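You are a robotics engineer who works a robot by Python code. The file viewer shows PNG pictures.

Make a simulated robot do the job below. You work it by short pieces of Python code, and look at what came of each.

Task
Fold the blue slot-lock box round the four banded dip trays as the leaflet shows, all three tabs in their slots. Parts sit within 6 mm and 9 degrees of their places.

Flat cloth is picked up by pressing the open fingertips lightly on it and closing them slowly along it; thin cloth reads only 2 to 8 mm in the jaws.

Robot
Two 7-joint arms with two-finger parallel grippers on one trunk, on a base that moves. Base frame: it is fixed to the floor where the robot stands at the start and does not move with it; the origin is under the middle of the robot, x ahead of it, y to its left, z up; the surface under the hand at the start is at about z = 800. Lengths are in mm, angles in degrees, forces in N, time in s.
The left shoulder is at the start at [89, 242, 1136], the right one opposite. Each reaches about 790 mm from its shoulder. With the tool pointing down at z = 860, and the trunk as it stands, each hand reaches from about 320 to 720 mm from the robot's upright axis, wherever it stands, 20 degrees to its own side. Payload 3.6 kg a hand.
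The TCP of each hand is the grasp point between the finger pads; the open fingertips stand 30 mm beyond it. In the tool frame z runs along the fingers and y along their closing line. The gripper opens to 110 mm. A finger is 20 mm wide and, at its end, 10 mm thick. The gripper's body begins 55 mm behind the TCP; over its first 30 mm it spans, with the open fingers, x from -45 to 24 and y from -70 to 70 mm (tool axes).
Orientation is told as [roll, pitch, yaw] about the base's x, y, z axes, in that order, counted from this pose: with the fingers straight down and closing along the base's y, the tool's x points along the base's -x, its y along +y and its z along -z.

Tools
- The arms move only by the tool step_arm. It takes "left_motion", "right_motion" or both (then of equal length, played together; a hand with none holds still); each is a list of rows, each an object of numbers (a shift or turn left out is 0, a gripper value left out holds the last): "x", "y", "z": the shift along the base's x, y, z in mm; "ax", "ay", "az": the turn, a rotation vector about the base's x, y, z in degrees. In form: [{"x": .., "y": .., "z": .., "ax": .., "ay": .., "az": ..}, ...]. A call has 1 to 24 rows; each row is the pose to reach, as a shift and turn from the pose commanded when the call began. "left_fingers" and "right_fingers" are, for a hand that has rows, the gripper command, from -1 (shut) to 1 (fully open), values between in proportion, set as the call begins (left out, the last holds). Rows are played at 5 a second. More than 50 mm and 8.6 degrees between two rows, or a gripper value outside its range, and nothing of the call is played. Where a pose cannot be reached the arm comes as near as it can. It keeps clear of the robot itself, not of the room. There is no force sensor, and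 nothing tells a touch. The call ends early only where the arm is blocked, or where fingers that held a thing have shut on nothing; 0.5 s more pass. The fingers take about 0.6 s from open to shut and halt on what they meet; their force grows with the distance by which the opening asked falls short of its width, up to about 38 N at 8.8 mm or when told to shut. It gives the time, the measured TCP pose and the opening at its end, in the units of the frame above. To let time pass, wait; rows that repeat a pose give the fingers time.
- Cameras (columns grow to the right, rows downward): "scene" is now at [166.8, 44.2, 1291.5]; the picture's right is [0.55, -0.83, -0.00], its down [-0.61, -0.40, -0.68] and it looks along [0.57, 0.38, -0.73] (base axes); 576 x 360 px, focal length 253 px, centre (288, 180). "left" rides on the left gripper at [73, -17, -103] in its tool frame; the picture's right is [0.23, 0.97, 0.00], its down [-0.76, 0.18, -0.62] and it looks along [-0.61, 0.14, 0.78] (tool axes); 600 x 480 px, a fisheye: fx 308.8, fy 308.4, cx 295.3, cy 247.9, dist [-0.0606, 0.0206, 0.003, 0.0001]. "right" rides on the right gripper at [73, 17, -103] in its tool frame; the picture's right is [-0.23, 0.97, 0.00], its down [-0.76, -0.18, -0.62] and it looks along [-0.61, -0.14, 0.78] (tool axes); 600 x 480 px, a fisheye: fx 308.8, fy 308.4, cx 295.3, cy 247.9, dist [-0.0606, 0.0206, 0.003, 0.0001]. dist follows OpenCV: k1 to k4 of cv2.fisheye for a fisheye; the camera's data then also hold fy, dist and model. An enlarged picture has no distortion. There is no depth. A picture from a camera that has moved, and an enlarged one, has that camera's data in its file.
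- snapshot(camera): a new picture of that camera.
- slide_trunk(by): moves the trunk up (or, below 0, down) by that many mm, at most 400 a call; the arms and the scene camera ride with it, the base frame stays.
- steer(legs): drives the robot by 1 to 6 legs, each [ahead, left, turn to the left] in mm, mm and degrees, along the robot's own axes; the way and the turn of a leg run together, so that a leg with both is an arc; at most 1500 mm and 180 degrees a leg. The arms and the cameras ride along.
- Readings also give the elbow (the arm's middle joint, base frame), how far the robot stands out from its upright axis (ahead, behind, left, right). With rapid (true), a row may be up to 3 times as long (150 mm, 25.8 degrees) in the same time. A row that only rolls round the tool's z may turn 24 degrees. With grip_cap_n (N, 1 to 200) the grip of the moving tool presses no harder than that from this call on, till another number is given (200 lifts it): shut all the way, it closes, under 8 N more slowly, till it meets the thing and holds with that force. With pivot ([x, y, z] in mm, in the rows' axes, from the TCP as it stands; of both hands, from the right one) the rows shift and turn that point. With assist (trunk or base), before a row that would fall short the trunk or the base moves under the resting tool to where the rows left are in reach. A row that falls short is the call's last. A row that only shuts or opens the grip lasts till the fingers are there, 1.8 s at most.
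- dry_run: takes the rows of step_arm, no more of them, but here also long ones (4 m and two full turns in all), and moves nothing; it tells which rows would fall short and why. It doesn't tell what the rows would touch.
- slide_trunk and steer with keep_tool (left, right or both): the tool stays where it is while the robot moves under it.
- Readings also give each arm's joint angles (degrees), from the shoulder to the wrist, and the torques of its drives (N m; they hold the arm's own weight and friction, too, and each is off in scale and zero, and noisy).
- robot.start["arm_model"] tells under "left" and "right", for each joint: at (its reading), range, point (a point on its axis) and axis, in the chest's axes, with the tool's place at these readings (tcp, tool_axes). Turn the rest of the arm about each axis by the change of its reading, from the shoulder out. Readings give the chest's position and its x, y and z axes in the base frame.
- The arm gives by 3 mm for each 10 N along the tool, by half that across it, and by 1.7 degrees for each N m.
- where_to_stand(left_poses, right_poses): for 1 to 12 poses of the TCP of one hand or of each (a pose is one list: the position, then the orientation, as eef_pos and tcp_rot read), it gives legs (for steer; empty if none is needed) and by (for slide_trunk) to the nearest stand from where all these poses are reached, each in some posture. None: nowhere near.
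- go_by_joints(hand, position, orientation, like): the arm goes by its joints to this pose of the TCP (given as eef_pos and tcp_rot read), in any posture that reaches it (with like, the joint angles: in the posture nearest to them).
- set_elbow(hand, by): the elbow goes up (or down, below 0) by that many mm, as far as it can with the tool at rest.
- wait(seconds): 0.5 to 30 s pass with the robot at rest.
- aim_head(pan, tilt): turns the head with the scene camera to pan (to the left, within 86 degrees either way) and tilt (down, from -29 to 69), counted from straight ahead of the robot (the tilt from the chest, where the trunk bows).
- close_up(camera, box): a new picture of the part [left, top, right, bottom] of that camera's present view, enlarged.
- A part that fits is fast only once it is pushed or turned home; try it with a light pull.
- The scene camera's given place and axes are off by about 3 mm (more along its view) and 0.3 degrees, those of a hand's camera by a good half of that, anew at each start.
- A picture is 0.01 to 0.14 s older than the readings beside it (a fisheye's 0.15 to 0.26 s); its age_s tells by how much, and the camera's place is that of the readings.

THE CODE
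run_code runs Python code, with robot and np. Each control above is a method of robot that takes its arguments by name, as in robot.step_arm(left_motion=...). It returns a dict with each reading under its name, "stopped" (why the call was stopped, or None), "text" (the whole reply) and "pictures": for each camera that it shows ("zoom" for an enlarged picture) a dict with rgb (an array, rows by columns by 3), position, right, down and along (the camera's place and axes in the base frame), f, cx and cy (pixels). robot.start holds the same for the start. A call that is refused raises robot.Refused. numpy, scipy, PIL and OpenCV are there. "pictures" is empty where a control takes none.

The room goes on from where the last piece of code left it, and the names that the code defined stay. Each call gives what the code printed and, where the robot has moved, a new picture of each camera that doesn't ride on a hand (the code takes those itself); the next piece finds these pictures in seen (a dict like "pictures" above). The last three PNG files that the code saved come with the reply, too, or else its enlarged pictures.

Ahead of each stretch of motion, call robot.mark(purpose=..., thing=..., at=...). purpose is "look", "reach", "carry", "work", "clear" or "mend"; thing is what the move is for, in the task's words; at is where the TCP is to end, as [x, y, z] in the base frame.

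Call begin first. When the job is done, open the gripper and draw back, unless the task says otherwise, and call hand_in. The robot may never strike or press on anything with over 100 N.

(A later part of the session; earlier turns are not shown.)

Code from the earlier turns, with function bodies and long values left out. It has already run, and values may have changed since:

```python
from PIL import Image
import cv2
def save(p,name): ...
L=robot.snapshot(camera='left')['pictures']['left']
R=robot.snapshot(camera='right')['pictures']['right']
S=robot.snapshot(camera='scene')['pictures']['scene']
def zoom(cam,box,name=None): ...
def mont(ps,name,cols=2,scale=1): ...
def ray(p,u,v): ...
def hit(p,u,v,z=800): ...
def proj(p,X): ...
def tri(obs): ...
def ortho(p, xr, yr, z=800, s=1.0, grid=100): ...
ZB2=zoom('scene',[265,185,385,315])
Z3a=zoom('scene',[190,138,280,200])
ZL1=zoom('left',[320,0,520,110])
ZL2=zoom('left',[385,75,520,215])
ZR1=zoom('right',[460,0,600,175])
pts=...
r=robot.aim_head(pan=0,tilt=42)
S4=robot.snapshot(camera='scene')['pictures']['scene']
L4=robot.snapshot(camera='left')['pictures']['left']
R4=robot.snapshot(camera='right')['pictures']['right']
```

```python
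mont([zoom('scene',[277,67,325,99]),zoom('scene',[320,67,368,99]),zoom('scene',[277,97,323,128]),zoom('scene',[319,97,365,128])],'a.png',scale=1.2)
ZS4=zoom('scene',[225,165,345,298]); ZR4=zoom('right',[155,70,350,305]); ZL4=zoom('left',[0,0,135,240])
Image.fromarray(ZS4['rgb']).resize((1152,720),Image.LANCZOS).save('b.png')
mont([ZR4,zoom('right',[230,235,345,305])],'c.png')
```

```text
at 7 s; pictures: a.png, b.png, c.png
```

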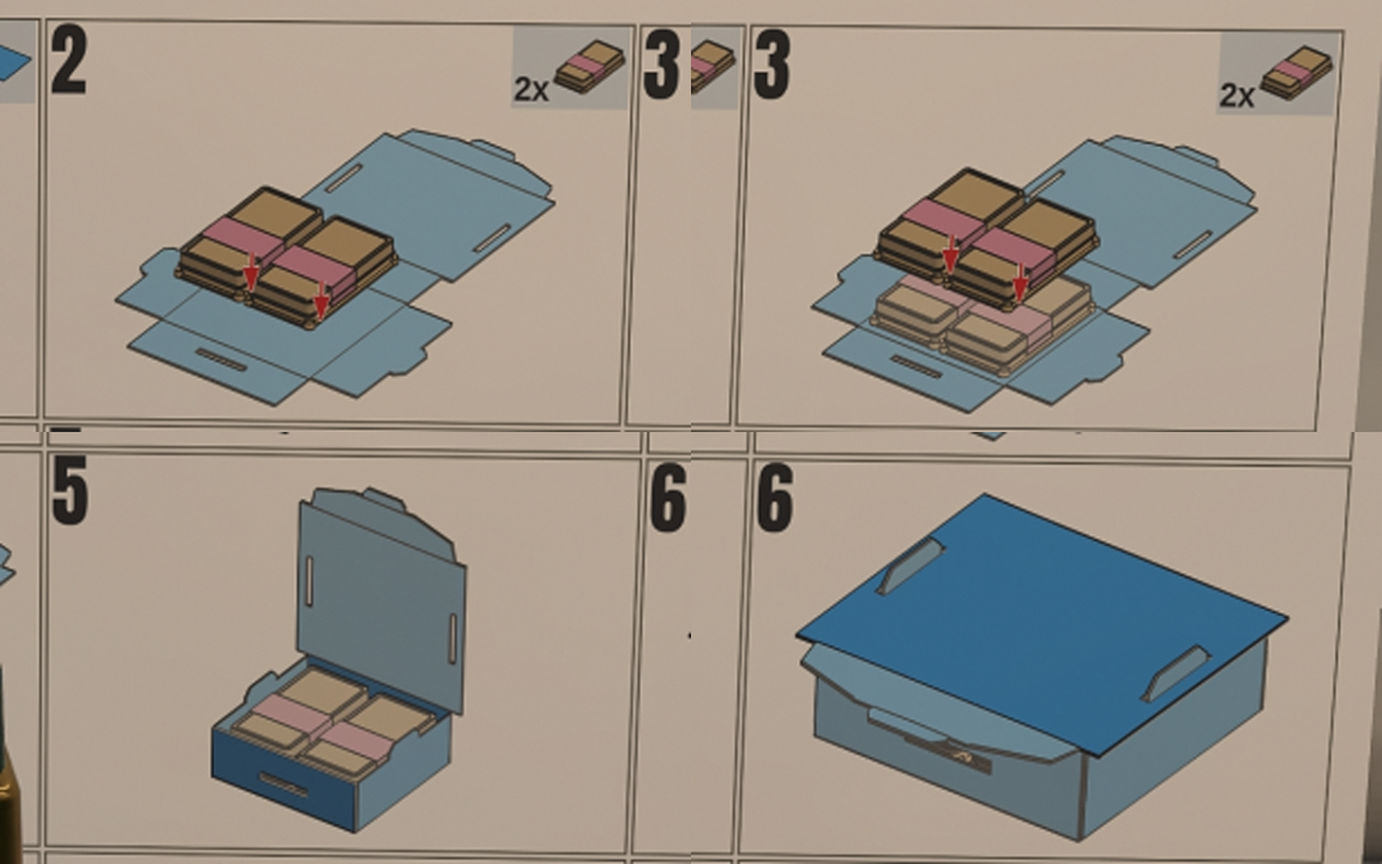

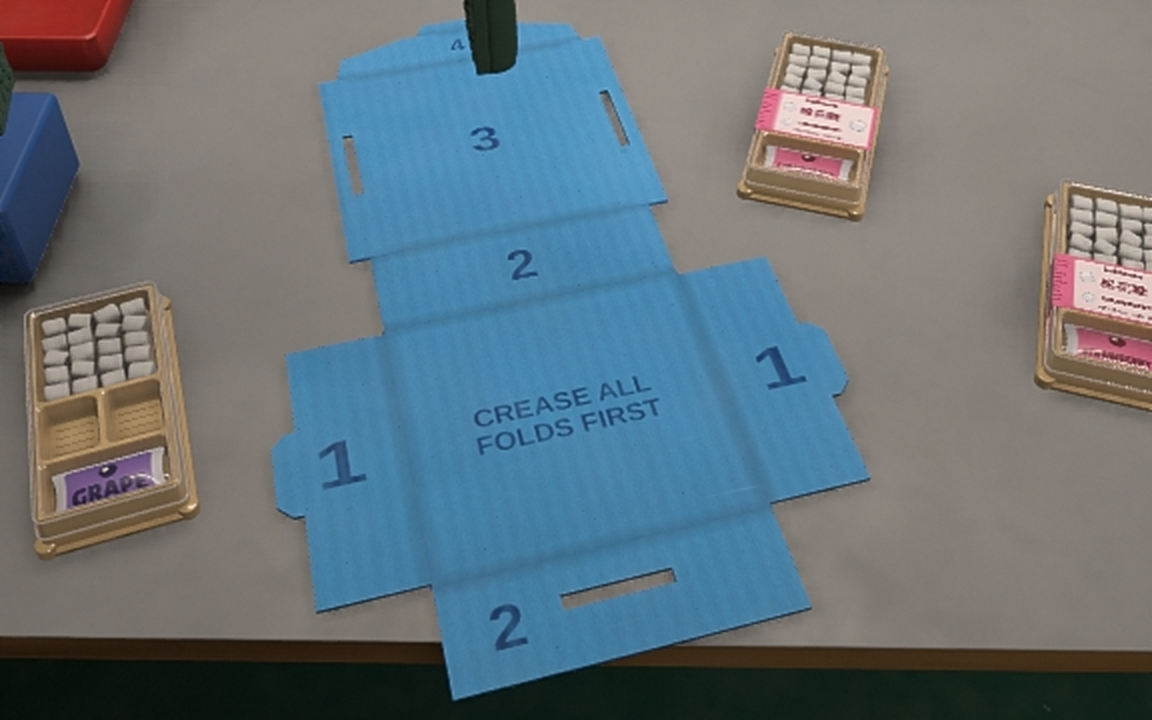

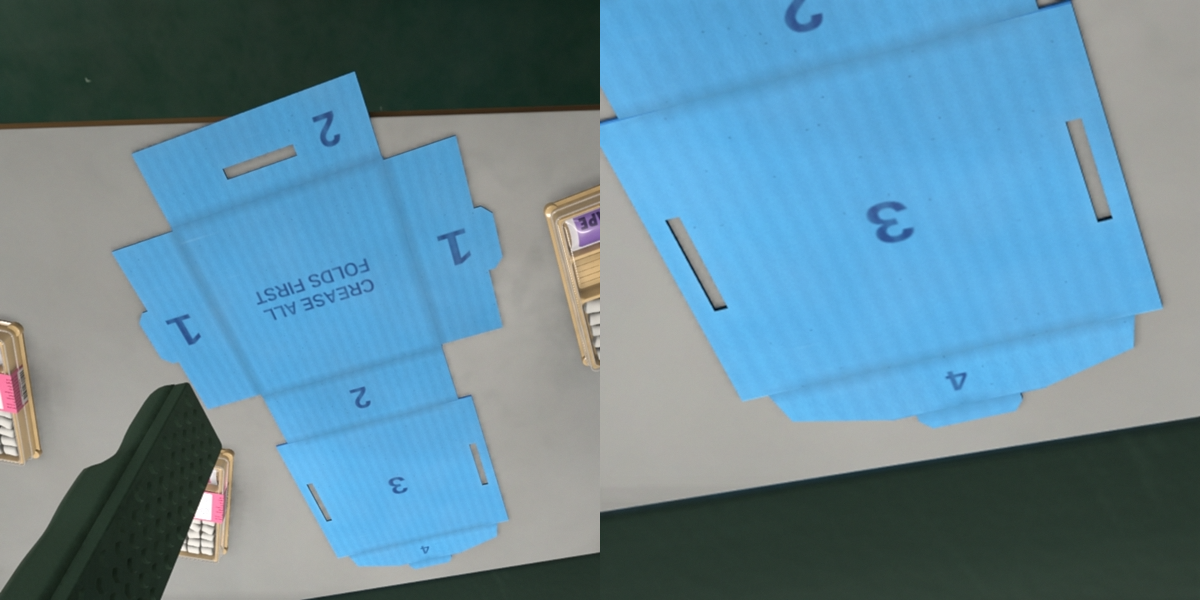

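```python
from scipy.spatial.transform import Rotation as Rot
from scipy.optimize import least_squares
from scipy.ndimage import map_coordinates
def Rz(a): return Rot.from_euler('z',a,degrees=True).as_matrix()
def Rx(a): return Rot.from_euler('x',a,degrees=True).as_matrix()
def Ry(a): return Rot.from_euler('y',a,degrees=True).as_matrix()
def RV(v): return Rot.from_rotvec(np.array(v,float),degrees=True).as_matrix()
WB=Rz(30)  # work frame -> base
CAL={'scene':np.zeros(6),'left':np.zeros(6),'right':np.zeros(6)}
def toW(p,cam,cal=None,dbase=None):
    c=(CAL if cal is None else cal)[cam]
    A=np.stack([p['right'],p['down'],p['along']],1).astype(float)
    pos=np.array(p['position'])+A@c[:3]; A=A@RV(c[3:])
    if dbase is not None:
        Q=Rz(dbase[2]);pos=Q@pos+[dbase[0],dbase[1],0];A=Q@A
    pos=WB.T@pos;A=WB.T@A
    q=dict(p);q.update(position=pos,right=A[:,0],down=A[:,1],along=A[:,2],raw=p,cam=cam);return q
# blank shape: hw,hd,side,front,back,lid len,lid hw
def edges(g):
    hw,hd,s,f,k,l,lw=g
    E=[((-hd-f,hw),(-hd-f,-hw),(-1,0))]
    for m in(1,-1):
        E+=[((-hd-f,m*hw),(-hd,m*hw),(0,m)),((-hd,m*hw),(-hd,m*(hw+s)),(-1,0)),((-hd,m*(hw+s)),(-22,m*(hw+s)),(0,m)),((22,m*(hw+s)),(hd,m*(hw+s)),(0,m)),
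            ((hd,m*hw),(hd,m*(hw+s)),(1,0)),((hd,m*hw),(hd+k,m*hw),(0,m)),((hd+k,m*lw),(hd+k+l,m*lw),(0,m)),
            ((hd+k,m*(hw+1)),(hd+k,m*(lw-1)),(-1,0)),((hd+k+l,m*(hw+1)),(hd+k+l,m*(lw-1)),(1,0))]
    return E
def blue(rgb):
    a=rgb.astype(float);return a[...,2]-a[...,0]
def b2w(pose,uvw):
    uvw=np.asarray(uvw,float);return uvw@Rz(pose[2]).T+np.array([pose[0],pose[1],pose[3]])
def find_edge(p,B,X,nrm,rng=6):
    s=np.linspace(-rng,rng,int(rng*20)+1);uv=proj(p,X+s[:,None]*nrm)
    h,w=B.shape
    if uv.min()<2 or uv[:,0].max()>w-3 or uv[:,1].max()>h-3: return None
    val=map_coordinates(B,[uv[:,1]-PO,uv[:,0]-PO],order=1)
    hi=np.median(val[:8]);lo=np.median(val[-8:])
    if hi<55 or lo>25: return None
    m=(hi+lo)/2;idx=np.where((val[:-1]>m)&(val[1:]<=m))[0]
    if len(idx)!=1:return None
    i=idx[0];f=(val[i]-m)/(val[i]-val[i+1]);return uv[i]+f*(uv[i+1]-uv[i])
PO=0.5
views=[(ZB2,'scene',0),(ZL1,'left',0),(ZL2,'left',0),(ZR1,'right',0),(S,'scene',0),(ZS4,'scene',1),(ZR4,'right',1),(ZL4,'left',1)]
x0=np.r_[475,249,15.3,803, 70,62,43,47,46,130,78, np.zeros(18),np.zeros(3)]
def unpack(x): return x[:4],x[4:11],{'scene':x[11:17],'left':x[17:23],'right':x[23:29]},x[29:32]
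def collect(x,rng):
    pose,g,cal,db=unpack(x);obs=[]
    for vi,(p,cam,st) in enumerate(views):
        q=toW(p,cam,cal,db if st==0 else None);B=blue(p['rgb'])
        for ei,(a,b,n) in enumerate(edges(g)):
            a=np.array(a);b=np.array(b);ln=np.linalg.norm(a-b)
            if ln<10 and rng>3: continue
            for f in ([.5] if ln<10 else [.25,.5,.75] if ln<60 else [.1,.2,.8,.9]):
                uv=find_edge(q,B,b2w(pose,np.r_[a+f*(b-a),0]),Rz(pose[2])@np.r_[n,0],rng)
                if uv is not None: obs.append((vi,ei,uv))
    return obs
def res(x,obs):
    pose,g,cal,db=unpack(x);E=edges(g);qs=[toW(p,cam,cal,db if st==0 else None) for p,cam,st in views];out=[]
    Q=Rz(pose[2]).T
    for vi,ei,uv in obs:
        P=Q@(hit(qs[vi],*uv,pose[3])-np.array([pose[0],pose[1],0]));a,b,n=E[ei]
        out.append((P[:2]-a)@np.array(n)/(1.5 if vi==4 else 0.7))
    out+=list(cal['scene']/[2.5,2.5,4,.3,.3,.3])+list(cal['left']/[1.5,1.5,2,.17,.17,.17])+list(cal['right']/[1.5,1.5,2,.17,.17,.17])+list(db/[2,2,.2])
    return np.array(out)
x=x0
for rng in(8,5,2.5):
    obs=collect(x,rng);sol=least_squares(res,x,args=(obs,),loss='soft_l1');x=sol.x
    print(len(obs),np.std(sol.fun[:len(obs)])*.7)
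np.set_printoptions(precision=2,suppress=True)
print(unpack(x));print(np.sqrt(np.diag(np.linalg.inv(sol.jac.T@sol.jac))))
for vi in range(len(views)): 
    rr=[f for f,o in zip(sol.fun,obs) if o[0]==vi];print(vi,len(rr),np.sqrt(np.mean(np.square(rr))))
```

```text
323 0.20067518472007512
333 0.14657658683213762
217 0.11621212725786946
(array([476.22, 248.88,  15.35, 803.6 ]), array([    69.29,     62.08,     44.03,     46.18, -35483.67,  -2345.52,
       -11381.04]), {'scene': array([-6.09, -0.11,  0.78,  0.34,  0.12, -0.05]), 'left': array([-0.62,  0.43, -0.24, -0.01,  0.09,  0.05]), 'right': array([-1.91, -0.26,  1.84,  0.16,  0.11,  0.07])}, array([1.15, 0.85, 0.06]))
Traceback (most recent call last):
  File "code12", line 70, in <module>
    print(unpack(x));print(np.sqrt(np.diag(np.linalg.inv(sol.jac.T@sol.jac))))
                                           ~~~~~~~~~~~~~^^^^^^^^^^^^^^^^^^^
numpy.linalg.LinAlgError: Singular matrix
at 7 s; pictures: none, as the robot has not moved
```

```python
res0=res
def res(x,obs): return np.r_[res0(x,obs),(x[4:11]-x0[4:11])/5]
x=x0
for rng in(8,5,2.8,2.5):
    obs=collect(x,rng);sol=least_squares(res,x,args=(obs,),loss='soft_l1');x=sol.x
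    print(len(obs),np.std(sol.fun[:len(obs)])*.7)
print(unpack(x));print(np.sqrt(np.diag(np.linalg.inv(sol.jac.T@sol.jac))))
for vi in range(len(views)): 
    rr=[f for f,o in zip(sol.fun,obs) if o[0]==vi];print(vi,len(rr),np.sqrt(np.mean(np.square(rr))))
pose,G,cal,db=unpack(x);CAL.update(cal)
def orthoB(p,pose,ur,vr,w=0,s=3,grid=10):
    us=np.arange(ur[1],ur[0],-1/s);vs=np.arange(vr[1],vr[0],-1/s)
    U,V=np.meshgrid(us,vs,indexing='ij')
    uv=(proj(p,b2w(pose,np.stack([U,V,np.full_like(U,w)],-1)))-PO).astype(np.float32)
    im=cv2.remap(p['rgb'],uv[...,0],uv[...,1],cv2.INTER_CUBIC);ov=im.copy()
    for u in range(int(np.ceil(ur[0]/grid))*grid,int(ur[1]),grid):
        r=int(round((ur[1]-u)*s));cv2.line(ov,(0,r),(im.shape[1],r),(255,255,0),1)
    for v in range(int(np.ceil(vr[0]/grid))*grid,int(vr[1]),grid):
        c=int(round((vr[1]-v)*s));cv2.line(ov,(c,0),(c,im.shape[0]),(255,255,0),1)
    im=cv2.addWeighted(im,.75,ov,.25,0)
    for u in range(int(np.ceil(ur[0]/grid))*grid,int(ur[1]),grid): cv2.putText(im,str(u),(2,int((ur[1]-u)*s)+4),0,0.38,(255,255,255))
    for v in range(int(np.ceil(vr[0]/grid))*grid,int(vr[1]),grid): cv2.putText(im,str(v),(int((vr[1]-v)*s)-10,12),0,0.35,(255,255,255))
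    return im
Image.fromarray(orthoB(toW(ZR4,'right'),pose,(-120,80),(-130,130),s=4.5)).save('a.png')
Image.fromarray(orthoB(toW(ZL2,'left',dbase=db),pose,(100,285),(-100,100),s=5)).save('b.png')
Image.fromarray(ortho(toW(S4,'scene'),(300,900),(-200,650),z=pose[3],s=1.5,grid=50)).save('c.png')
```

```text
323 0.2006619959081944
333 0.17657319996545714
343 0.13162102339913026
335 0.11928224837834032
(array([476.41, 248.81,  15.34, 803.51]), array([ 69.23,  62.13,  44.13,  46.2 ,  46.25, 130.  ,  79.18]), {'scene': array([-6.59, -0.04,  0.5 ,  0.37,  0.18, -0.04]), 'left': array([-0.59,  0.53, -0.27, -0.02,  0.09,  0.05]), 'right': array([-2.16, -0.38,  1.72,  0.13,  0.12,  0.1 ])}, array([1.19, 0.79, 0.06]))
[1.5  0.87 0.11 2.12 0.25 0.24 0.19 0.26 0.28 5.   0.3  1.11 1.43 0.94
 0.12 0.11 0.09 1.02 1.14 1.56 0.09 0.07 0.08 0.8  1.01 1.3  0.09 0.08
 0.09 0.79 0.86 0.06]
0 39 0.13584683475763284
1 50 0.1327809995883654
2 18 0.20110269912521192
3 44 0.17235995975218288
4 43 0.11552915475939801
5 50 0.15690447921846726
6 50 0.21355887900288062
7 41 0.22120484782423183
at 7 s; pictures: a.png, b.png, c.png
```

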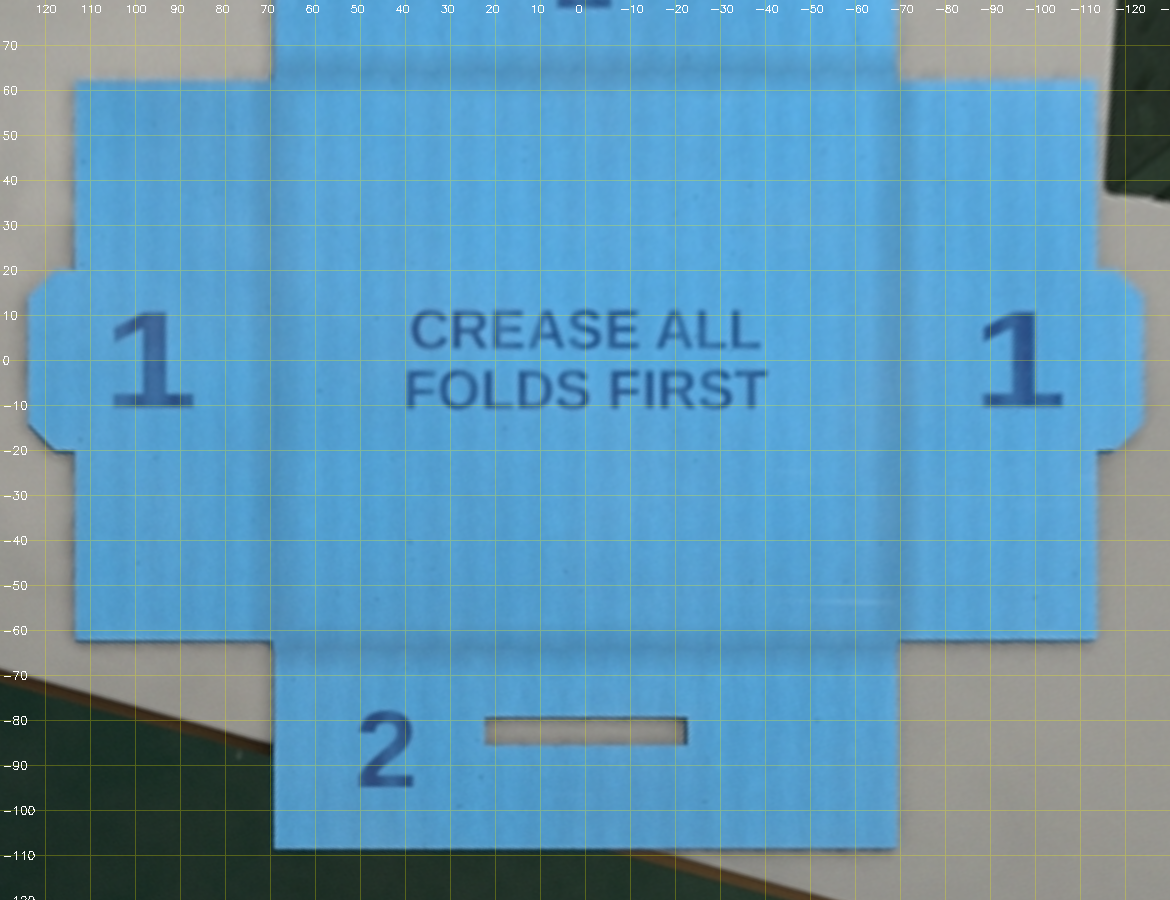

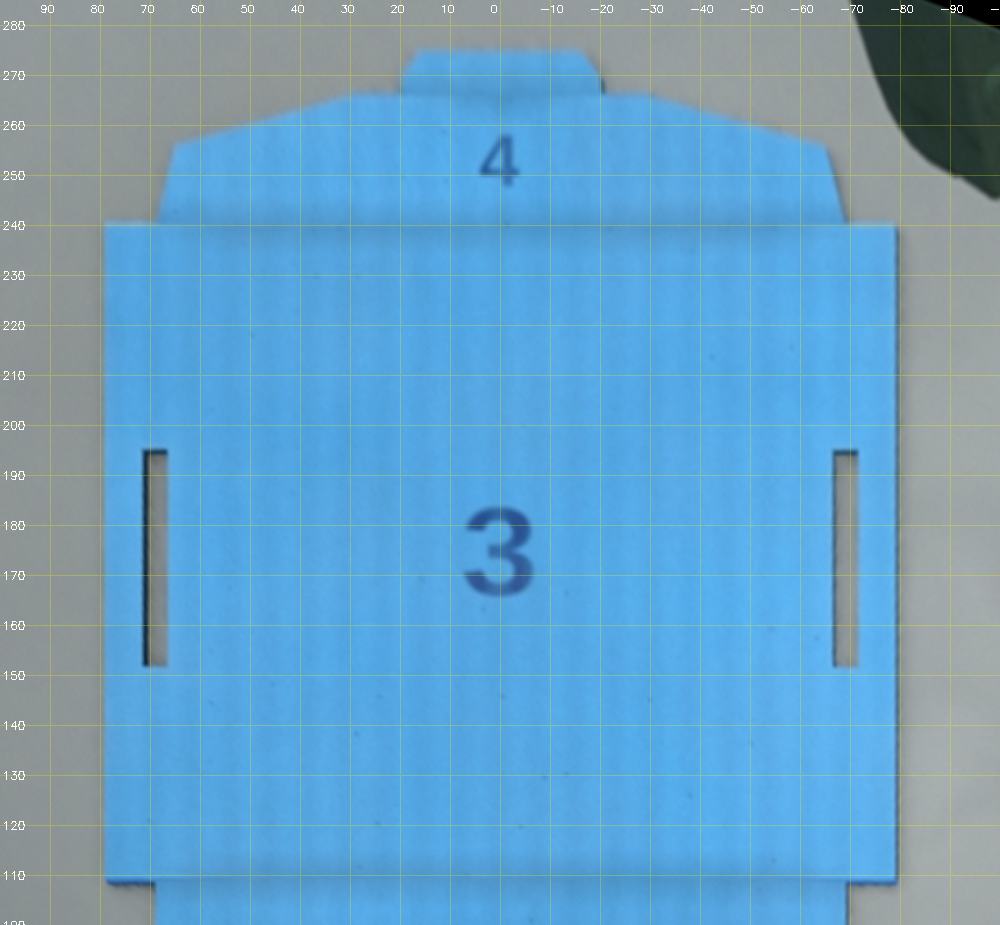

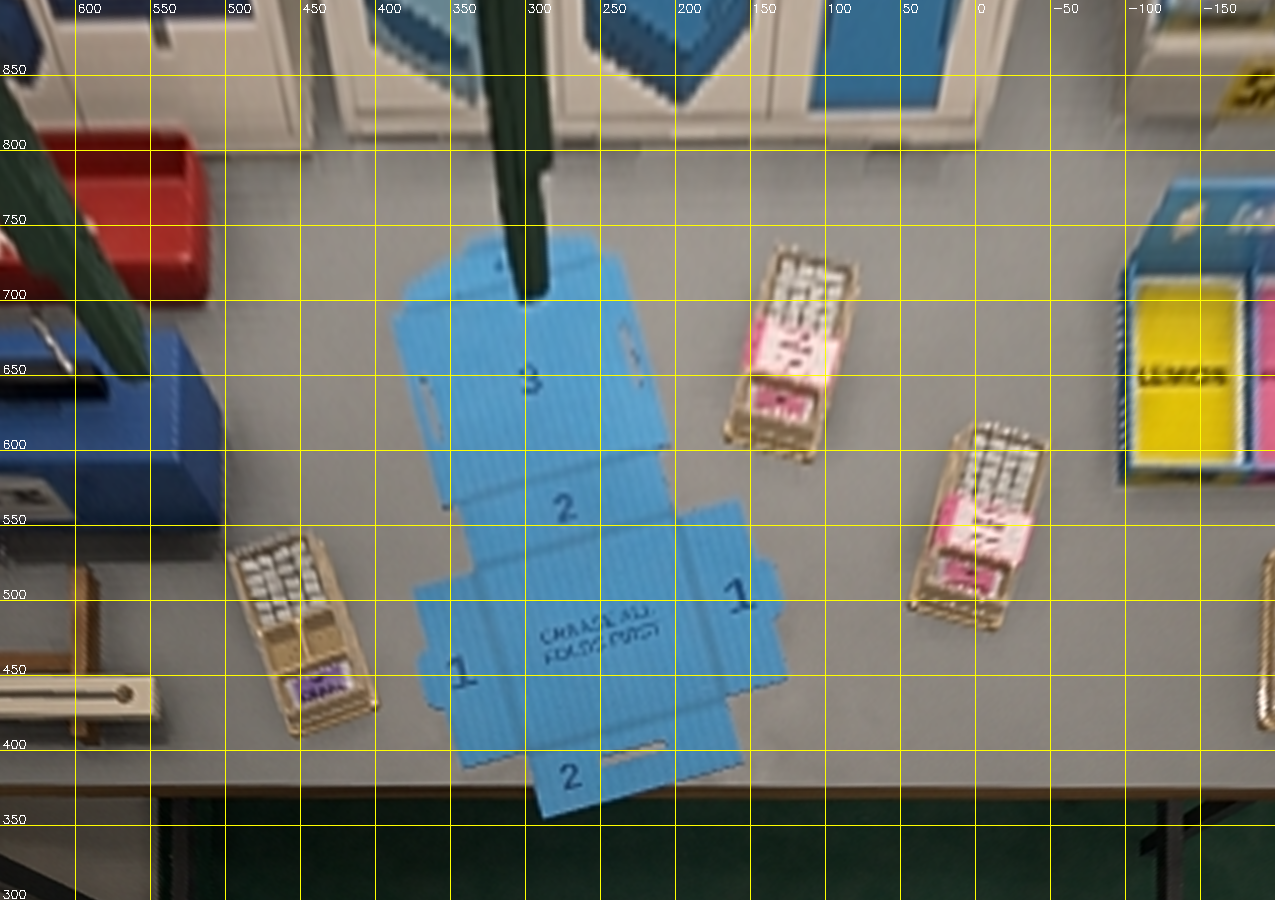

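```python
T0=np.diag([-1.,1,-1])
ST={}
def upd(r):
    ST.update({k:v for k,v in r.items() if k!='pictures'});return r
def tcp(h,r=None):
    r=ST if r is None else r
    return WB.T@np.array(r[h+'_eef_pos']),WB.T@Rot.from_euler('xyz',r[h+'_tcp_rot'],degrees=True).as_matrix()@T0
r=robot.snapshot(camera='scene');print(r.keys());upd(r)
def Z(cam,box):
    r=robot.close_up(camera=cam,box=[int(round(b)) for b in box]);
    if 'left_eef_pos' in r: upd(r)
    return toW(r['pictures']['zoom'],cam)
def snap(cam):
    r=robot.snapshot(camera=cam)
    if 'left_eef_pos' in r: upd(r)
    return toW(r['pictures'][cam],cam)
def draw(p,segs,col=(255,255,0),sc=2,im=None):
    if im is None: im=cv2.resize(p['rgb'],None,fx=sc,fy=sc,interpolation=cv2.INTER_CUBIC)
    for a,b in segs:
        X=np.linspace(a,b,8)
        if ((X-p['position'])@p['along']).min()<5: continue
        uv=proj(p,X)*sc-.5
        if np.abs(uv).max()>1e5: continue
        cv2.polylines(im,[np.round(uv*16).astype(np.int32)],False,col,1,cv2.LINE_AA,4)
    return im
def boxsegs(lo,hi,P=np.zeros(3),R=np.eye(3)):
    c=[np.array([(lo,hi)[i][0],(lo,hi)[j][1],(lo,hi)[k][2]],float) for i in(0,1) for j in(0,1) for k in(0,1)]
    return [(P+R@c[a],P+R@c[b]) for a in range(8) for b in range(a) if bin(a^b).count('1')==1]
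def gboxes(h,w):
    s=1 if h=='right' else -1
    return [((-10,w/2,0),(10,w/2+10,30)),((-10,-w/2-10,0),(10,-w/2,30)),((-10,w/2,-55),(10,w/2+14,0)),((-10,-w/2-14,-55),(10,-w/2,0)),
      ((-24,-70,-85),(24,70,-55)),((-35,-70,-120),(35,70,-85)),((55,s*17-22,-135),(105,s*17+22,-90))]
p=Z('scene',[120,0,300,200]);P,Rr=tcp('right')
Image.fromarray(draw(p,sum([boxsegs(a,b,P,Rr) for a,b in gboxes('right',110)],[]),sc=2.5)).save('a.png')
ims=[]
for h,bs in(('right',[[140,195,220,275],[395,150,475,230]]),('left',[[125,150,205,230],[375,195,455,275]])):
    P,Rr=tcp(h)
    for b in bs:
        p=Z(h,b);ims.append(draw(p,sum([boxsegs(a,b,P,Rr) for a,b in gboxes(h,110)[:2]],[]),sc=1))
mont(ims,'b.png')
p=toW(S,'scene');sg=[]
for h in('left','right'):
    P,Rr=tcp(h,robot.start);sg+=sum([boxsegs(a,b,P,Rr) for a,b in gboxes(h,110)],[])
Image.fromarray(draw(p,sg,sc=4)[0:750,650:2000]).save('c.png')
```

```text
dict_keys(['stopped', 'text', 'taken', 'pictures'])
Traceback (most recent call last):
  File "code14", line 34, in <module>
    p=Z('scene',[120,0,300,200]);P,Rr=tcp('right')
                                      ~~~^^^^^^^^^
  File "code14", line 8, in tcp
    return WB.T@np.array(r[h+'_eef_pos']),WB.T@Rot.from_euler('xyz',r[h+'_tcp_rot'],degrees=True).as_matrix()@T0
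                         ~^^^^^^^^^^^^^^
KeyError: 'right_eef_pos'
at 7 s; pictures: 048_zoom.png
```

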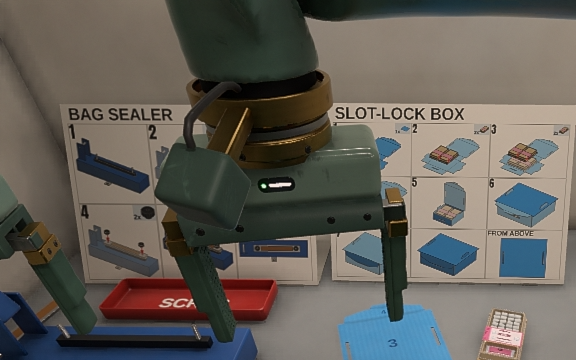

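```python
ST.update({'left_eef_pos':[60.1,717.9,1061.6],'left_tcp_rot':[0,0,41.4],'right_eef_pos':[171.5,470.2,1102.2],'right_tcp_rot':[0,.1,41.5],
'left_joint angles':[108.8,66.1,-77.9,105.2,150.2,-137.2,103.5],'right_joint angles':[130.7,-4.4,-96.4,77.4,-93.6,107.6,-145.3],
'chest position':[-96.8,206.3,1139.2],'chest axes':[[0.8442,0.4998,-0.1938],[-0.5095,0.8605,-0.0002],[0.1666,0.0989,0.981]],'left_gripper_width':109.9,'right_gripper_width':109.9})
MOUNT={}
for h,p in(('left',L),('right',R)):
    P,Rr=tcp(h,robot.start);A=WB.T@np.stack([p['right'],p['down'],p['along']],1)
    MOUNT[h]=(Rr.T@(WB.T@p['position']-P),Rr.T@A);print(h,MOUNT[h][0],np.round(MOUNT[h][1],4).tolist())
for h,p in(('left',L4),('right',R4)):
    P,Rr=tcp(h);A=WB.T@np.stack([p['right'],p['down'],p['along']],1)
    print(h,Rr.T@(WB.T@p['position']-P),np.round(Rr.T@A,4).tolist())
p=Z('scene',[120,0,300,200]);P,Rr=tcp('right')
Image.fromarray(draw(p,sum([boxsegs(a,b,P,Rr) for a,b in gboxes('right',110)],[]),sc=2.5)).save('a.png')
ims=[]
for h,bs in(('right',[[140,195,220,275],[395,150,475,230]]),('left',[[125,150,205,230],[375,195,455,275]])):
    P,Rr=tcp(h)
    for b in bs:
        p=Z(h,b);ims.append(draw(p,sum([boxsegs(a,b,P,Rr) for a,b in gboxes(h,110)[:2]],[]),sc=1))
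mont(ims,'b.png')
p=toW(S,'scene');sg=[]
for h in('left','right'):
    P,Rr=tcp(h,robot.start);sg+=sum([boxsegs(a,b,P,Rr) for a,b in gboxes(h,110)],[])
Image.fromarray(draw(p,sg,sc=4)[0:750,650:2000]).save('c.png')
```

```text
left [  73.08  -17.52 -104.2 ] [[0.2268, -0.7609, -0.6079], [0.974, 0.1775, 0.1412], [0.0005, -0.624, 0.7814]]
right [  70.84   16.51 -102.58] [[-0.2269, -0.762, -0.6065], [0.9739, -0.1777, -0.1412], [-0.0002, -0.6226, 0.7825]]
left [  72.46  -17.17 -105.3 ] [[0.227, -0.7619, -0.6066], [0.9739, 0.1783, 0.1404], [0.0012, -0.6227, 0.7826]]
right [  72.55   17.96 -106.27] [[-0.2292, -0.7608, -0.6071], [0.9734, -0.1783, -0.144], [0.0014, -0.6239, 0.7815]]
at 7 s; pictures: a.png, b.png, c.png
```

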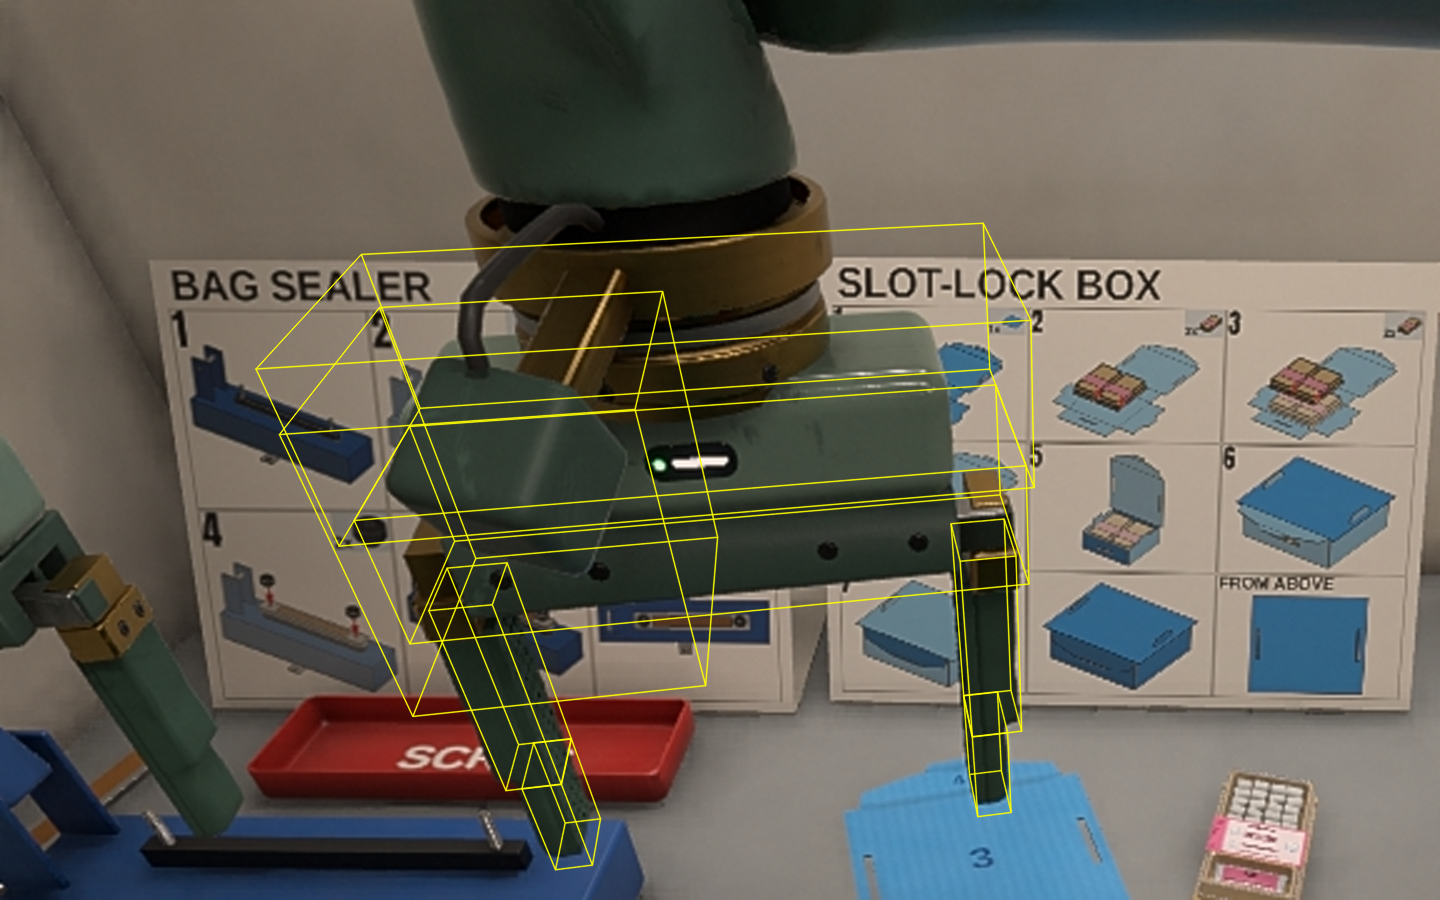

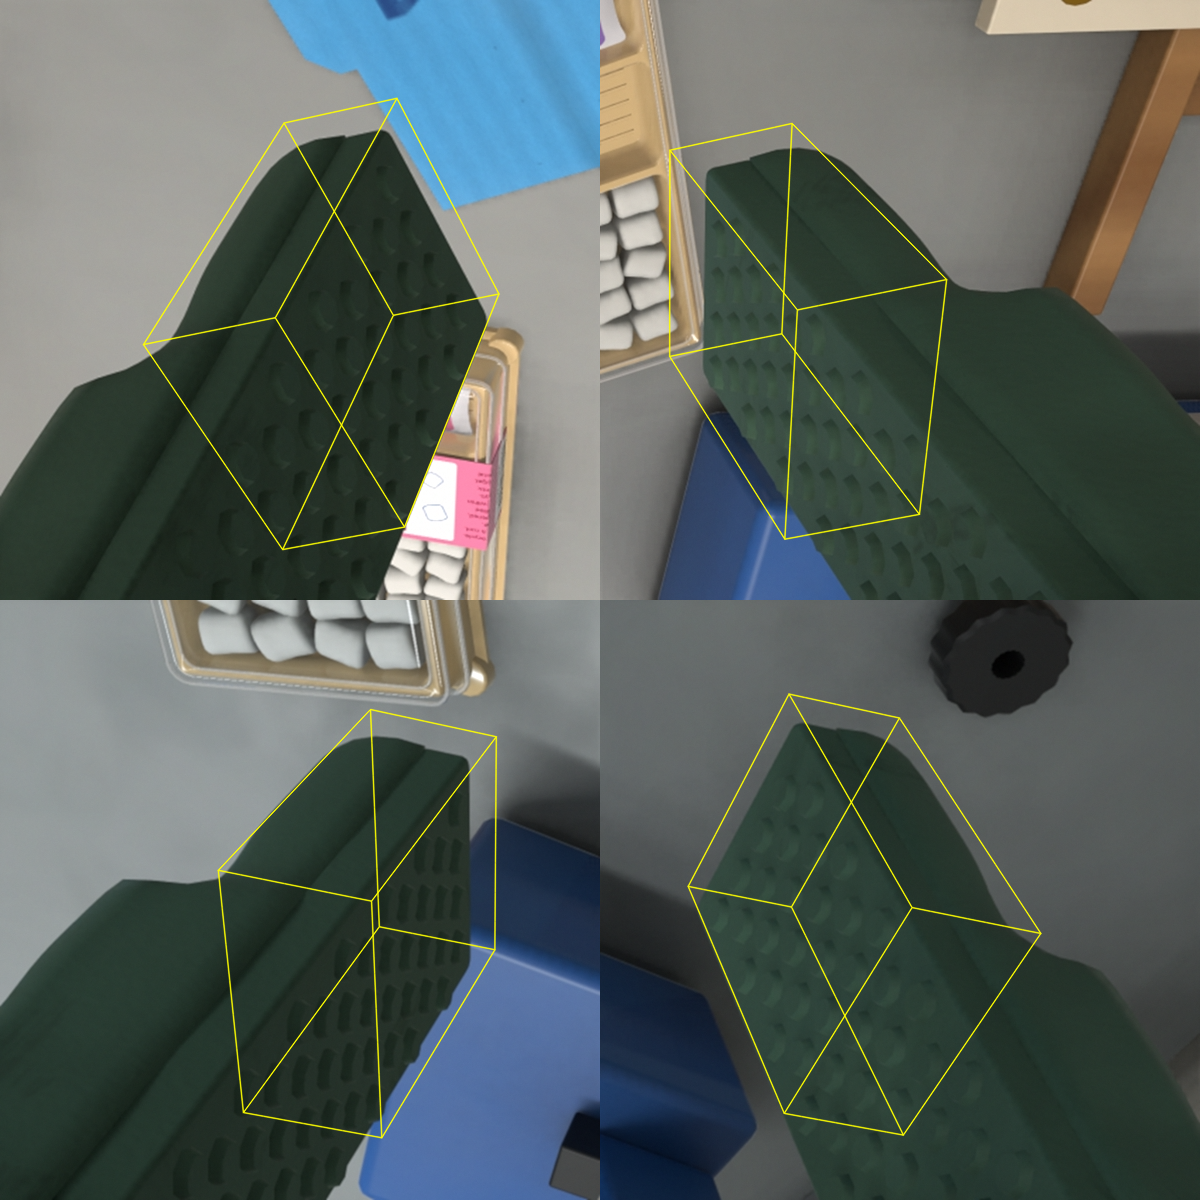

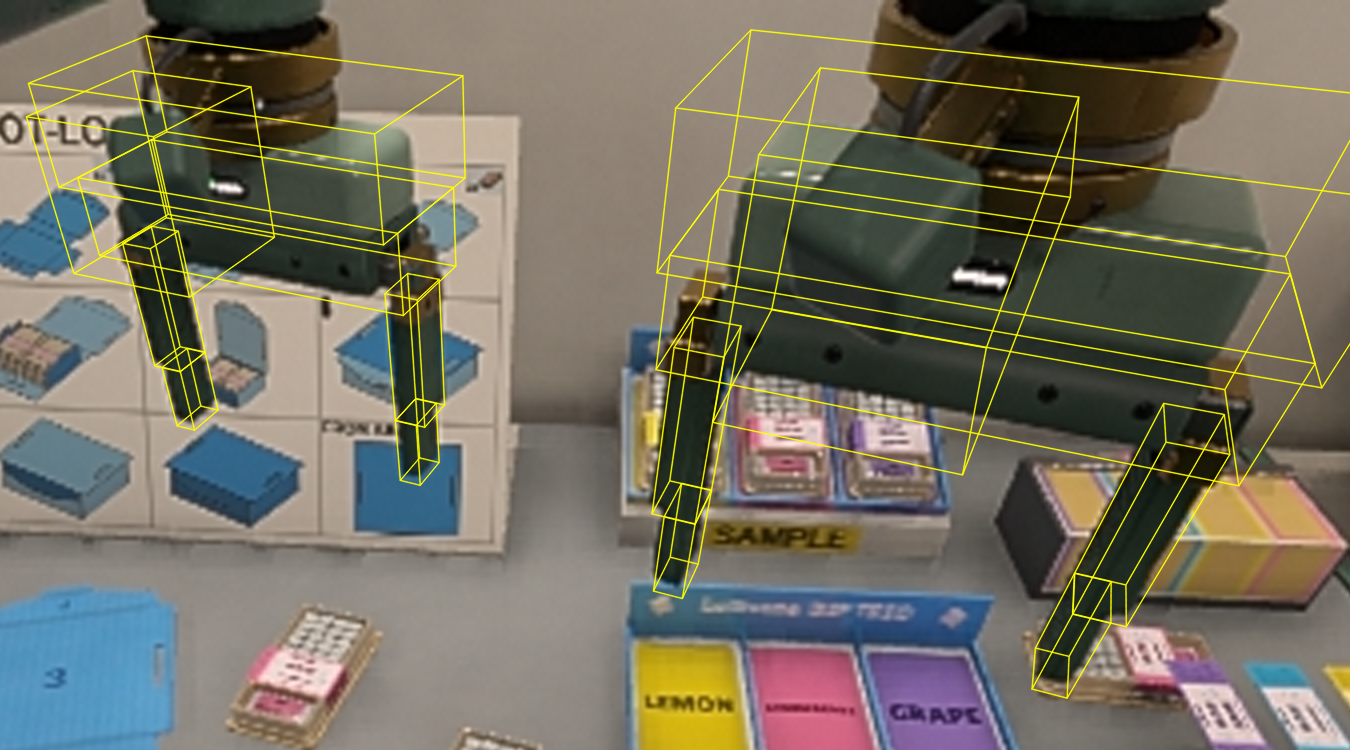

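```python
cor={'right':[[(390,130),(488,320)],[(707-600,169),(703-600,373)]],'left':[[(469,757-600),(470,968-600)],[(797-600,722-600),(703-600,912-600)]]}
for h,bs in(('right',[[140,195,220,275],[395,150,475,230]]),('left',[[125,150,205,230],[375,195,455,275]])):
    s=1 if h=='right' else -1
    ps=[Z(h,b) for b in bs]
    A0=np.array([[-s*.2269,-.7615,-.607],[.9739,-s*.1776,-s*.1412],[0,-.6232,.782]]);A0=Rot.from_matrix(A0).as_matrix()
    def f(y):
        A=A0@RV(y[3:6]);out=[]
        for k,p in enumerate(ps):
            q=dict(p);q.update(position=y[:3],right=A[:,0],down=A[:,1],along=A[:,2])
            for j,xx in enumerate((y[6],-y[6])):
                out+=list((proj(q,[xx,(-1,1)[k]*54.95,30])-cor[h][k][j])/2)
        return np.r_[out,(y[3:6]-CAL[h][3:])/.09]
    so=least_squares(f,np.r_[73,17*s,-103,0,0,0,10]);print(h,so.x,so.fun)
    MOUNT[h]=(so.x[:3],A0@RV(so.x[3:6]))
AM=robot.start['arm_model']
def chest(r=None):
    r=ST if r is None else r
    return WB.T@np.array(r['chest position']),WB.T@np.array(r['chest axes']).T
def fk(h,q,ch=None):
    m=AM[h];Rc=np.eye(3);t=np.zeros(3);pts=[];axs=[]
    C,CR=chest() if ch is None else ch
    for i in range(7):
        a=np.array(m['axis'][i]);a=a/np.linalg.norm(a);p=np.array(m['point'][i])
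        pts.append(C+CR@(Rc@p+t));axs.append(CR@Rc@a)
        Q=cv2.Rodrigues(a*np.radians(q[i]-m['at'][i]))[0];t=Rc@(p-Q@p)+t;Rc=Rc@Q
    return C+CR@(Rc@np.array(m['tcp'])+t),CR@Rc@np.array(m['tool_axes']).T,np.array(pts),np.array(axs)
for h in('left','right'):
    P,Rr,pts,axs=fk(h,ST[h+'_joint angles']);print(P,tcp(h)[0]);print(pts)
print(chest(),snap('scene')['position'])
print(robot.dry_run(left_motion=[{'z':-100}])['text'])
```

```text
right [ 71.39  14.01 -98.79   0.14   0.11   0.15   9.5 ] [-0.71 -0.47  0.63 -0.12 -0.04  0.79  0.19 -0.2   0.11 -0.09  0.53]
left [  71.56  -17.13 -100.56   -0.      0.09    0.05    9.6 ] [ 0.01  0.47 -0.07 -0.22  1.59  0.32 -1.65 -0.64  0.17 -0.07 -0.03]
[ 410.88  590.05 1062.85] [ 411.    591.67 1061.6 ]
[[  36.39  400.66 1135.62]
 [  35.64  468.76 1135.61]
 [  72.24  554.65 1140.73]
 [ 182.92  744.03 1162.  ]
 [ 267.77  710.38 1193.8 ]
 [ 410.59  590.15 1252.76]
 [ 410.7   590.12 1197.81]]
[ 383.18  321.07 1103.06] [ 383.62  321.46 1102.2 ]
[[  40.18   53.37 1135.59]
 [  40.93  -14.72 1135.61]
 [ 122.06   -6.64 1181.67]
 [ 310.6    41.15 1285.19]
 [ 350.86  128.11 1297.74]
 [ 383.6   321.11 1293.03]
 [ 383.47  321.07 1238.1 ]]
(array([  19.32,  227.06, 1139.2 ]), array([[ 0.98, -0.01,  0.19],
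       [ 0.01,  1.  ,  0.  ],
       [-0.19, -0.  ,  0.98]])) [ 132.91  236.04 1298.59]
every row is in reach
at 7 s; pictures: scene, 055_zoom.png, 056_zoom.png, 057_zoom.png
```

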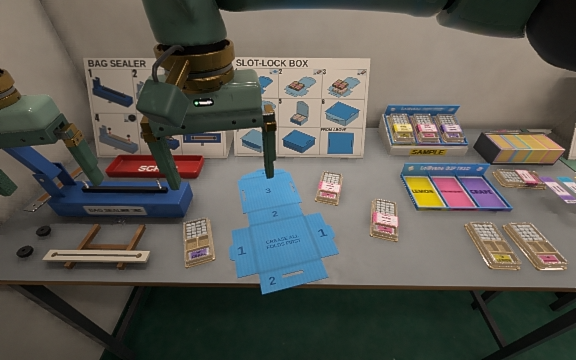

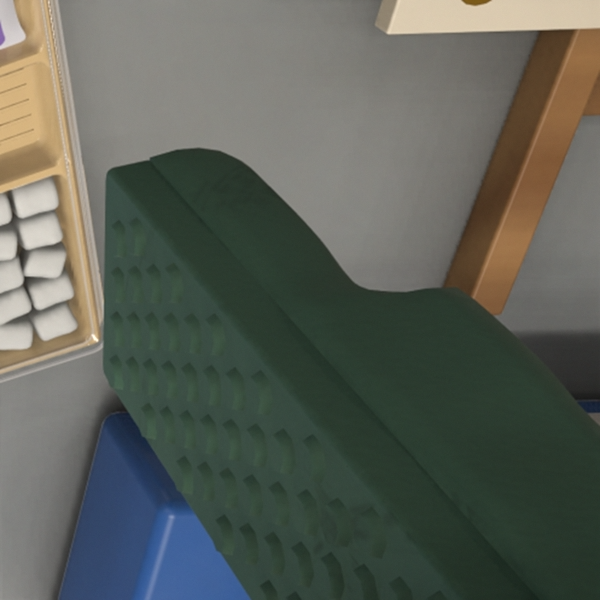

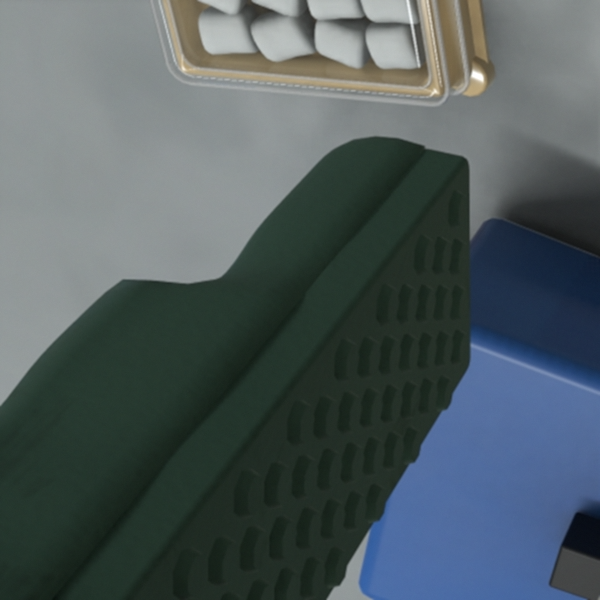

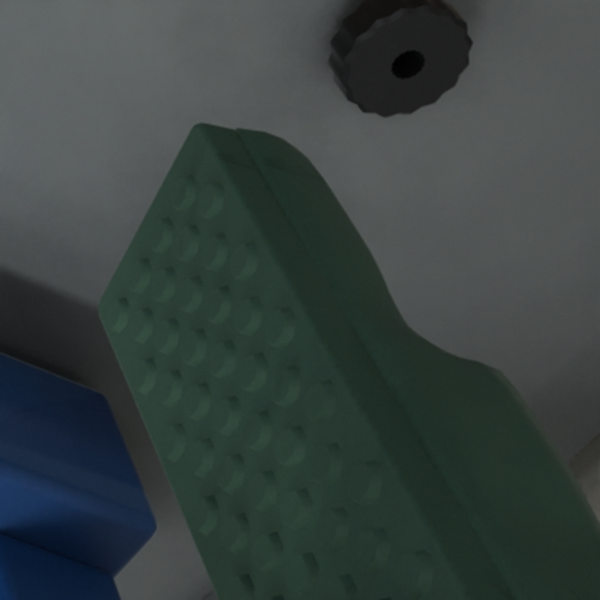

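```python
from scipy.spatial.transform import Slerp
from scipy.spatial import cKDTree
from scipy.interpolate import PchipInterpolator
MOUNT['right']=(np.array([72.7,14.3,-101.1]),MOUNT['right'][1]);MOUNT['left']=(np.array([72.9,-17.4,-102.9]),MOUNT['left'][1])
CMD={h:tcp(h) for h in('left','right')};WID={'left':110,'right':110};LOG=[]
def ori(yaw=0,rn=0,rt=0): return Rx(rn)@Ry(rt)@Rz(yaw)@T0   # yaw first, then tilts about the work axes
def tipP(tip,R): return (np.array(tip,float)-30*R[:,2],R)
def ang(A,B): return np.degrees(Rot.from_matrix(A@B.T).magnitude())
def path(h,wps,n=None,v=42,w=7.5,start=None,ease=True):
    W=[CMD[h] if start is None else start]+list(wps)
    d=[max(np.linalg.norm(b[0]-a[0])/v,ang(b[1],a[1])/w,1e-3) for a,b in zip(W,W[1:])];s=np.r_[0,np.cumsum(d)]
    if n is None: n=int(np.ceil(s[-1]*(1.15 if ease else 1)))+(1 if ease else 0)
    wt=np.ones(n)
    if ease and n>3: wt[0]=.55;wt[-1]=.35;wt[-2]=.75
    ss=np.minimum(np.cumsum(wt)/wt.sum()*s[-1],s[-1])
    Pp=PchipInterpolator(s,np.array([a[0] for a in W]))(ss);Rs=Slerp(s,Rot.from_matrix([a[1] for a in W]))(ss).as_matrix()
    return list(zip(Pp,Rs))
def rows(h,ps):
    P0,R0=CMD[h];out=[]
    for P,Rr in ps:
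        d=WB@(P-P0);a=WB@Rot.from_matrix(Rr@R0.T).as_rotvec(degrees=True)
        out.append(dict(zip(('x','y','z','ax','ay','az'),[round(float(k),3) for k in np.r_[d,a]])))
    return out
def dry(left=None,right=None):
    kw={h+'_motion':rows(h,ps) for h,ps in(('left',left),('right',right)) if ps};return robot.dry_run(**kw)['text']
def go(left=None,right=None,lw=None,rw=None,quiet=False,**kw):
    if left and right:
        n=max(len(left),len(right));left=left+[left[-1]]*(n-len(left));right=right+[right[-1]]*(n-len(right))
    for h,ps,w in(('left',left,lw),('right',right,rw)):
        if ps:
            kw[h+'_motion']=rows(h,ps)
            if w is not None: kw[h+'_fingers']=float(np.clip(w/55-1,-1,1))
    r=upd(robot.step_arm(**kw))
    for h,ps,w in(('left',left,lw),('right',right,rw)):
        if ps:
            CMD[h]=ps[-1]
            if w is not None: WID[h]=w
            P,Rr=tcp(h);e=P-CMD[h][0];er=Rot.from_matrix(Rr@CMD[h][1].T).as_rotvec(degrees=True);LOG.append((h,CMD[h][0].copy(),e,er))
            if not quiet: print(h,'cmd',CMD[h][0],'err',e,er,'w',r[h+'_gripper_width'],'q',r[h+'_joint angles'],'tq',r[h+'_joint torques'])
    if r['stopped']:
        print('STOPPED',r['stopped']);print(r['text']);raise RuntimeError('stopped')
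    return r
def mark(purpose,thing,P): robot.mark(purpose=purpose,thing=thing,at=[round(float(k),1) for k in WB@P])
def handcam(q,pose=None):
    h=q['cam'];P,Rr=CMD[h] if pose is None else pose;A=Rr@MOUNT[h][1];q=dict(q)
    q.update(position=P+Rr@MOUNT[h][0],right=A[:,0],down=A[:,1],along=A[:,2],tool=(P,Rr));return q
def ZH(h,box): return handcam(Z(h,box))
def SH(h): return handcam(snap(h))
def look(cam,X,rad,full=None):
    p=full or (snap(cam) if cam=='scene' else SH(cam));X=np.array(X,float);c=proj(p,X);r=max(rad*p['f']/np.linalg.norm(X-p['position']),8)
    H,Wd=p['rgb'].shape[:2];a=1.6 if cam=='scene' else 1
    b=[max(c[0]-r*a,0),max(c[1]-r,0),min(c[0]+r*a,Wd),min(c[1]+r,H)]
    return Z(cam,b) if cam=='scene' else ZH(cam,b)
# box model: mid-surface panels. pose=(n,t,yaw,z of mid-surface)
HW,HD=69.5,64.0
OUT={'SL':[(0,-62.3),(44.3,-62.3),(44.3,-20),(49,-20),(55,-14),(55,14),(49,20),(44.3,20),(44.3,62.3),(0,62.3)],
 'F':[(0,-HW),(44.8,-HW),(44.8,HW),(0,HW)],'K':[(0,-HW),(45.4,-HW),(45.4,HW),(0,HW)],
 'Lid':[(0,-79.5),(132,-79.5),(132,79.5),(0,79.5)],'Fl':[(0,-69),(15.6,-65),(25.8,-30),(25.8,30),(15.6,65),(0,69)],
 'T':[(0,-20),(4.5,-20),(9,-16.5),(9,16.5),(4.5,20),(0,20)],'B':[(-HD,-HW),(HD,-HW),(HD,HW),(-HD,HW)]}
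OUT['SR']=OUT['SL']
HOLES={'F':[[(15.3,-22.5),(21.7,-22.5),(21.7,22.5),(15.3,22.5)]],'Lid':[[(43.2,m*66.8),(86.6,m*66.8),(86.6,m*71.8),(43.2,m*71.8)] for m in(1,-1)]}
def frames(pose,A):
    # each: origin, matrix with columns radial, axial, inner normal
    O=np.array([pose[0],pose[1],pose[3]]);Q=Rz(pose[2])
    if len(pose)>4: Q=Q@Ry(-pose[4])@Rx(pose[5])
    Fm={'B':(O,Q)}
    for k,yaw,d in(('K',0,HD),('SL',90,HW),('F',180,HD),('SR',-90,HW)):
        Fm[k]=(O+Q@Rz(yaw)@[d,0,0],Q@Rz(yaw)@Ry(-A.get(k,0)))
    for k,par in(('Lid','K'),('Fl','Lid'),('T','Fl')):
        o,M=Fm[par];Fm[k]=(o+M[:,0]*max(p[0] for p in OUT[par]),M@Ry(-A.get(k,0)))
    return Fm
def msegs(pose,A,only=None):
    sg=[]
    for k,(o,M) in frames(pose,A).items():
        if only and k not in only: continue
        for poly in [OUT[k]]+HOLES.get(k,[]):
            c=[o+M@[a,b,0] for a,b in poly];sg+=list(zip(c,c[1:]+c[:1]))
    return sg
def gboxes(h,w):
    s=1 if h=='right' else -1;yb=max(58,w/2+15)
    return [((-10,w/2,4),(10,w/2+10,30)),((-10,-w/2-10,4),(10,-w/2,30)),((-10.5,w/2,-55),(10.5,w/2+15,4)),((-10.5,-w/2-15,-55),(10.5,-w/2,4)),
      ((-45,-yb,-85),(24,yb,-55)),((-45,-58,-110),(28,58,-85)),((55,s*17-22,-135),(102,s*17+22,-88)),((-40,-40,-190),(55,40,-110))]
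def boxdist(X,lo,hi):
    d=np.maximum(np.array(lo)-X,X-np.array(hi));return np.linalg.norm(np.maximum(d,0),axis=-1)+np.minimum(d.max(-1),0)
def gdist(h,pose,w,X,sel=slice(None)):
    Y=(X-pose[0])@pose[1];return min(boxdist(Y,a,b).min() for a,b in gboxes(h,w)[sel])
def gpts(h,pose,w,sel=slice(None),k=9):
    return np.concatenate([np.linspace(a,b,k) for lo,hi in gboxes(h,w)[sel] for a,b in boxsegs(lo,hi,*pose)])
def hh(pl,wl,pr,wr): return min(gdist('left',pl,wl,gpts('right',pr,wr)),gdist('right',pr,wr,gpts('left',pl,wl)))
PP={}
for k,poly in OUT.items():
    c=np.array(poly,np.float32);g=[(a,b) for a in np.arange(c[:,0].min(),c[:,0].max(),5) for b in np.arange(c[:,1].min(),c[:,1].max(),5) if cv2.pointPolygonTest(c,(float(a),float(b)),False)>0]
    e=np.concatenate([np.linspace(a,b,int(np.linalg.norm(a-b)/1.5)+2) for a,b in zip(c,np.roll(c,-1,0))]);PP[k]=np.c_[np.r_[np.array(g).reshape(-1,2),e],np.zeros(len(g)+len(e))]
def pdist(h,pose,w,bp,A,sel=slice(None)):
    return {k:round(float(gdist(h,pose,w,o+PP[k]@M.T,sel))-.75,1) for k,(o,M) in frames(bp,A).items()}
BP=np.array([476.4,248.8,15.34,800.75]);AN={}
Lpre=tipP(b2w(BP,[0,12,28]),ori(BP[2]));RF=ori(0,rn=40);print(RF[:,2])
Rpre=tipP([312,140,835],RF)
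pl=path('left',[(np.array([450,400,1010.]),ori(13)),(Lpre[0]+[0,15,45],ori(15)),Lpre],n=14);pr=path('right',[(np.array([345,150,990.]),ori(4,rn=25)),Rpre],n=12);pr+=[pr[-1]]*2
print([round(hh(a,80,b,40)) for a,b in zip(pl,pr)]);print(dry(pl,pr))
```

```text
[ 0.    0.64 -0.77]
[147, 154, 159, 163, 164, 162, 153, 141, 129, 121, 110, 93, 77, 72]
every row is in reach
at 7 s; pictures: scene
```

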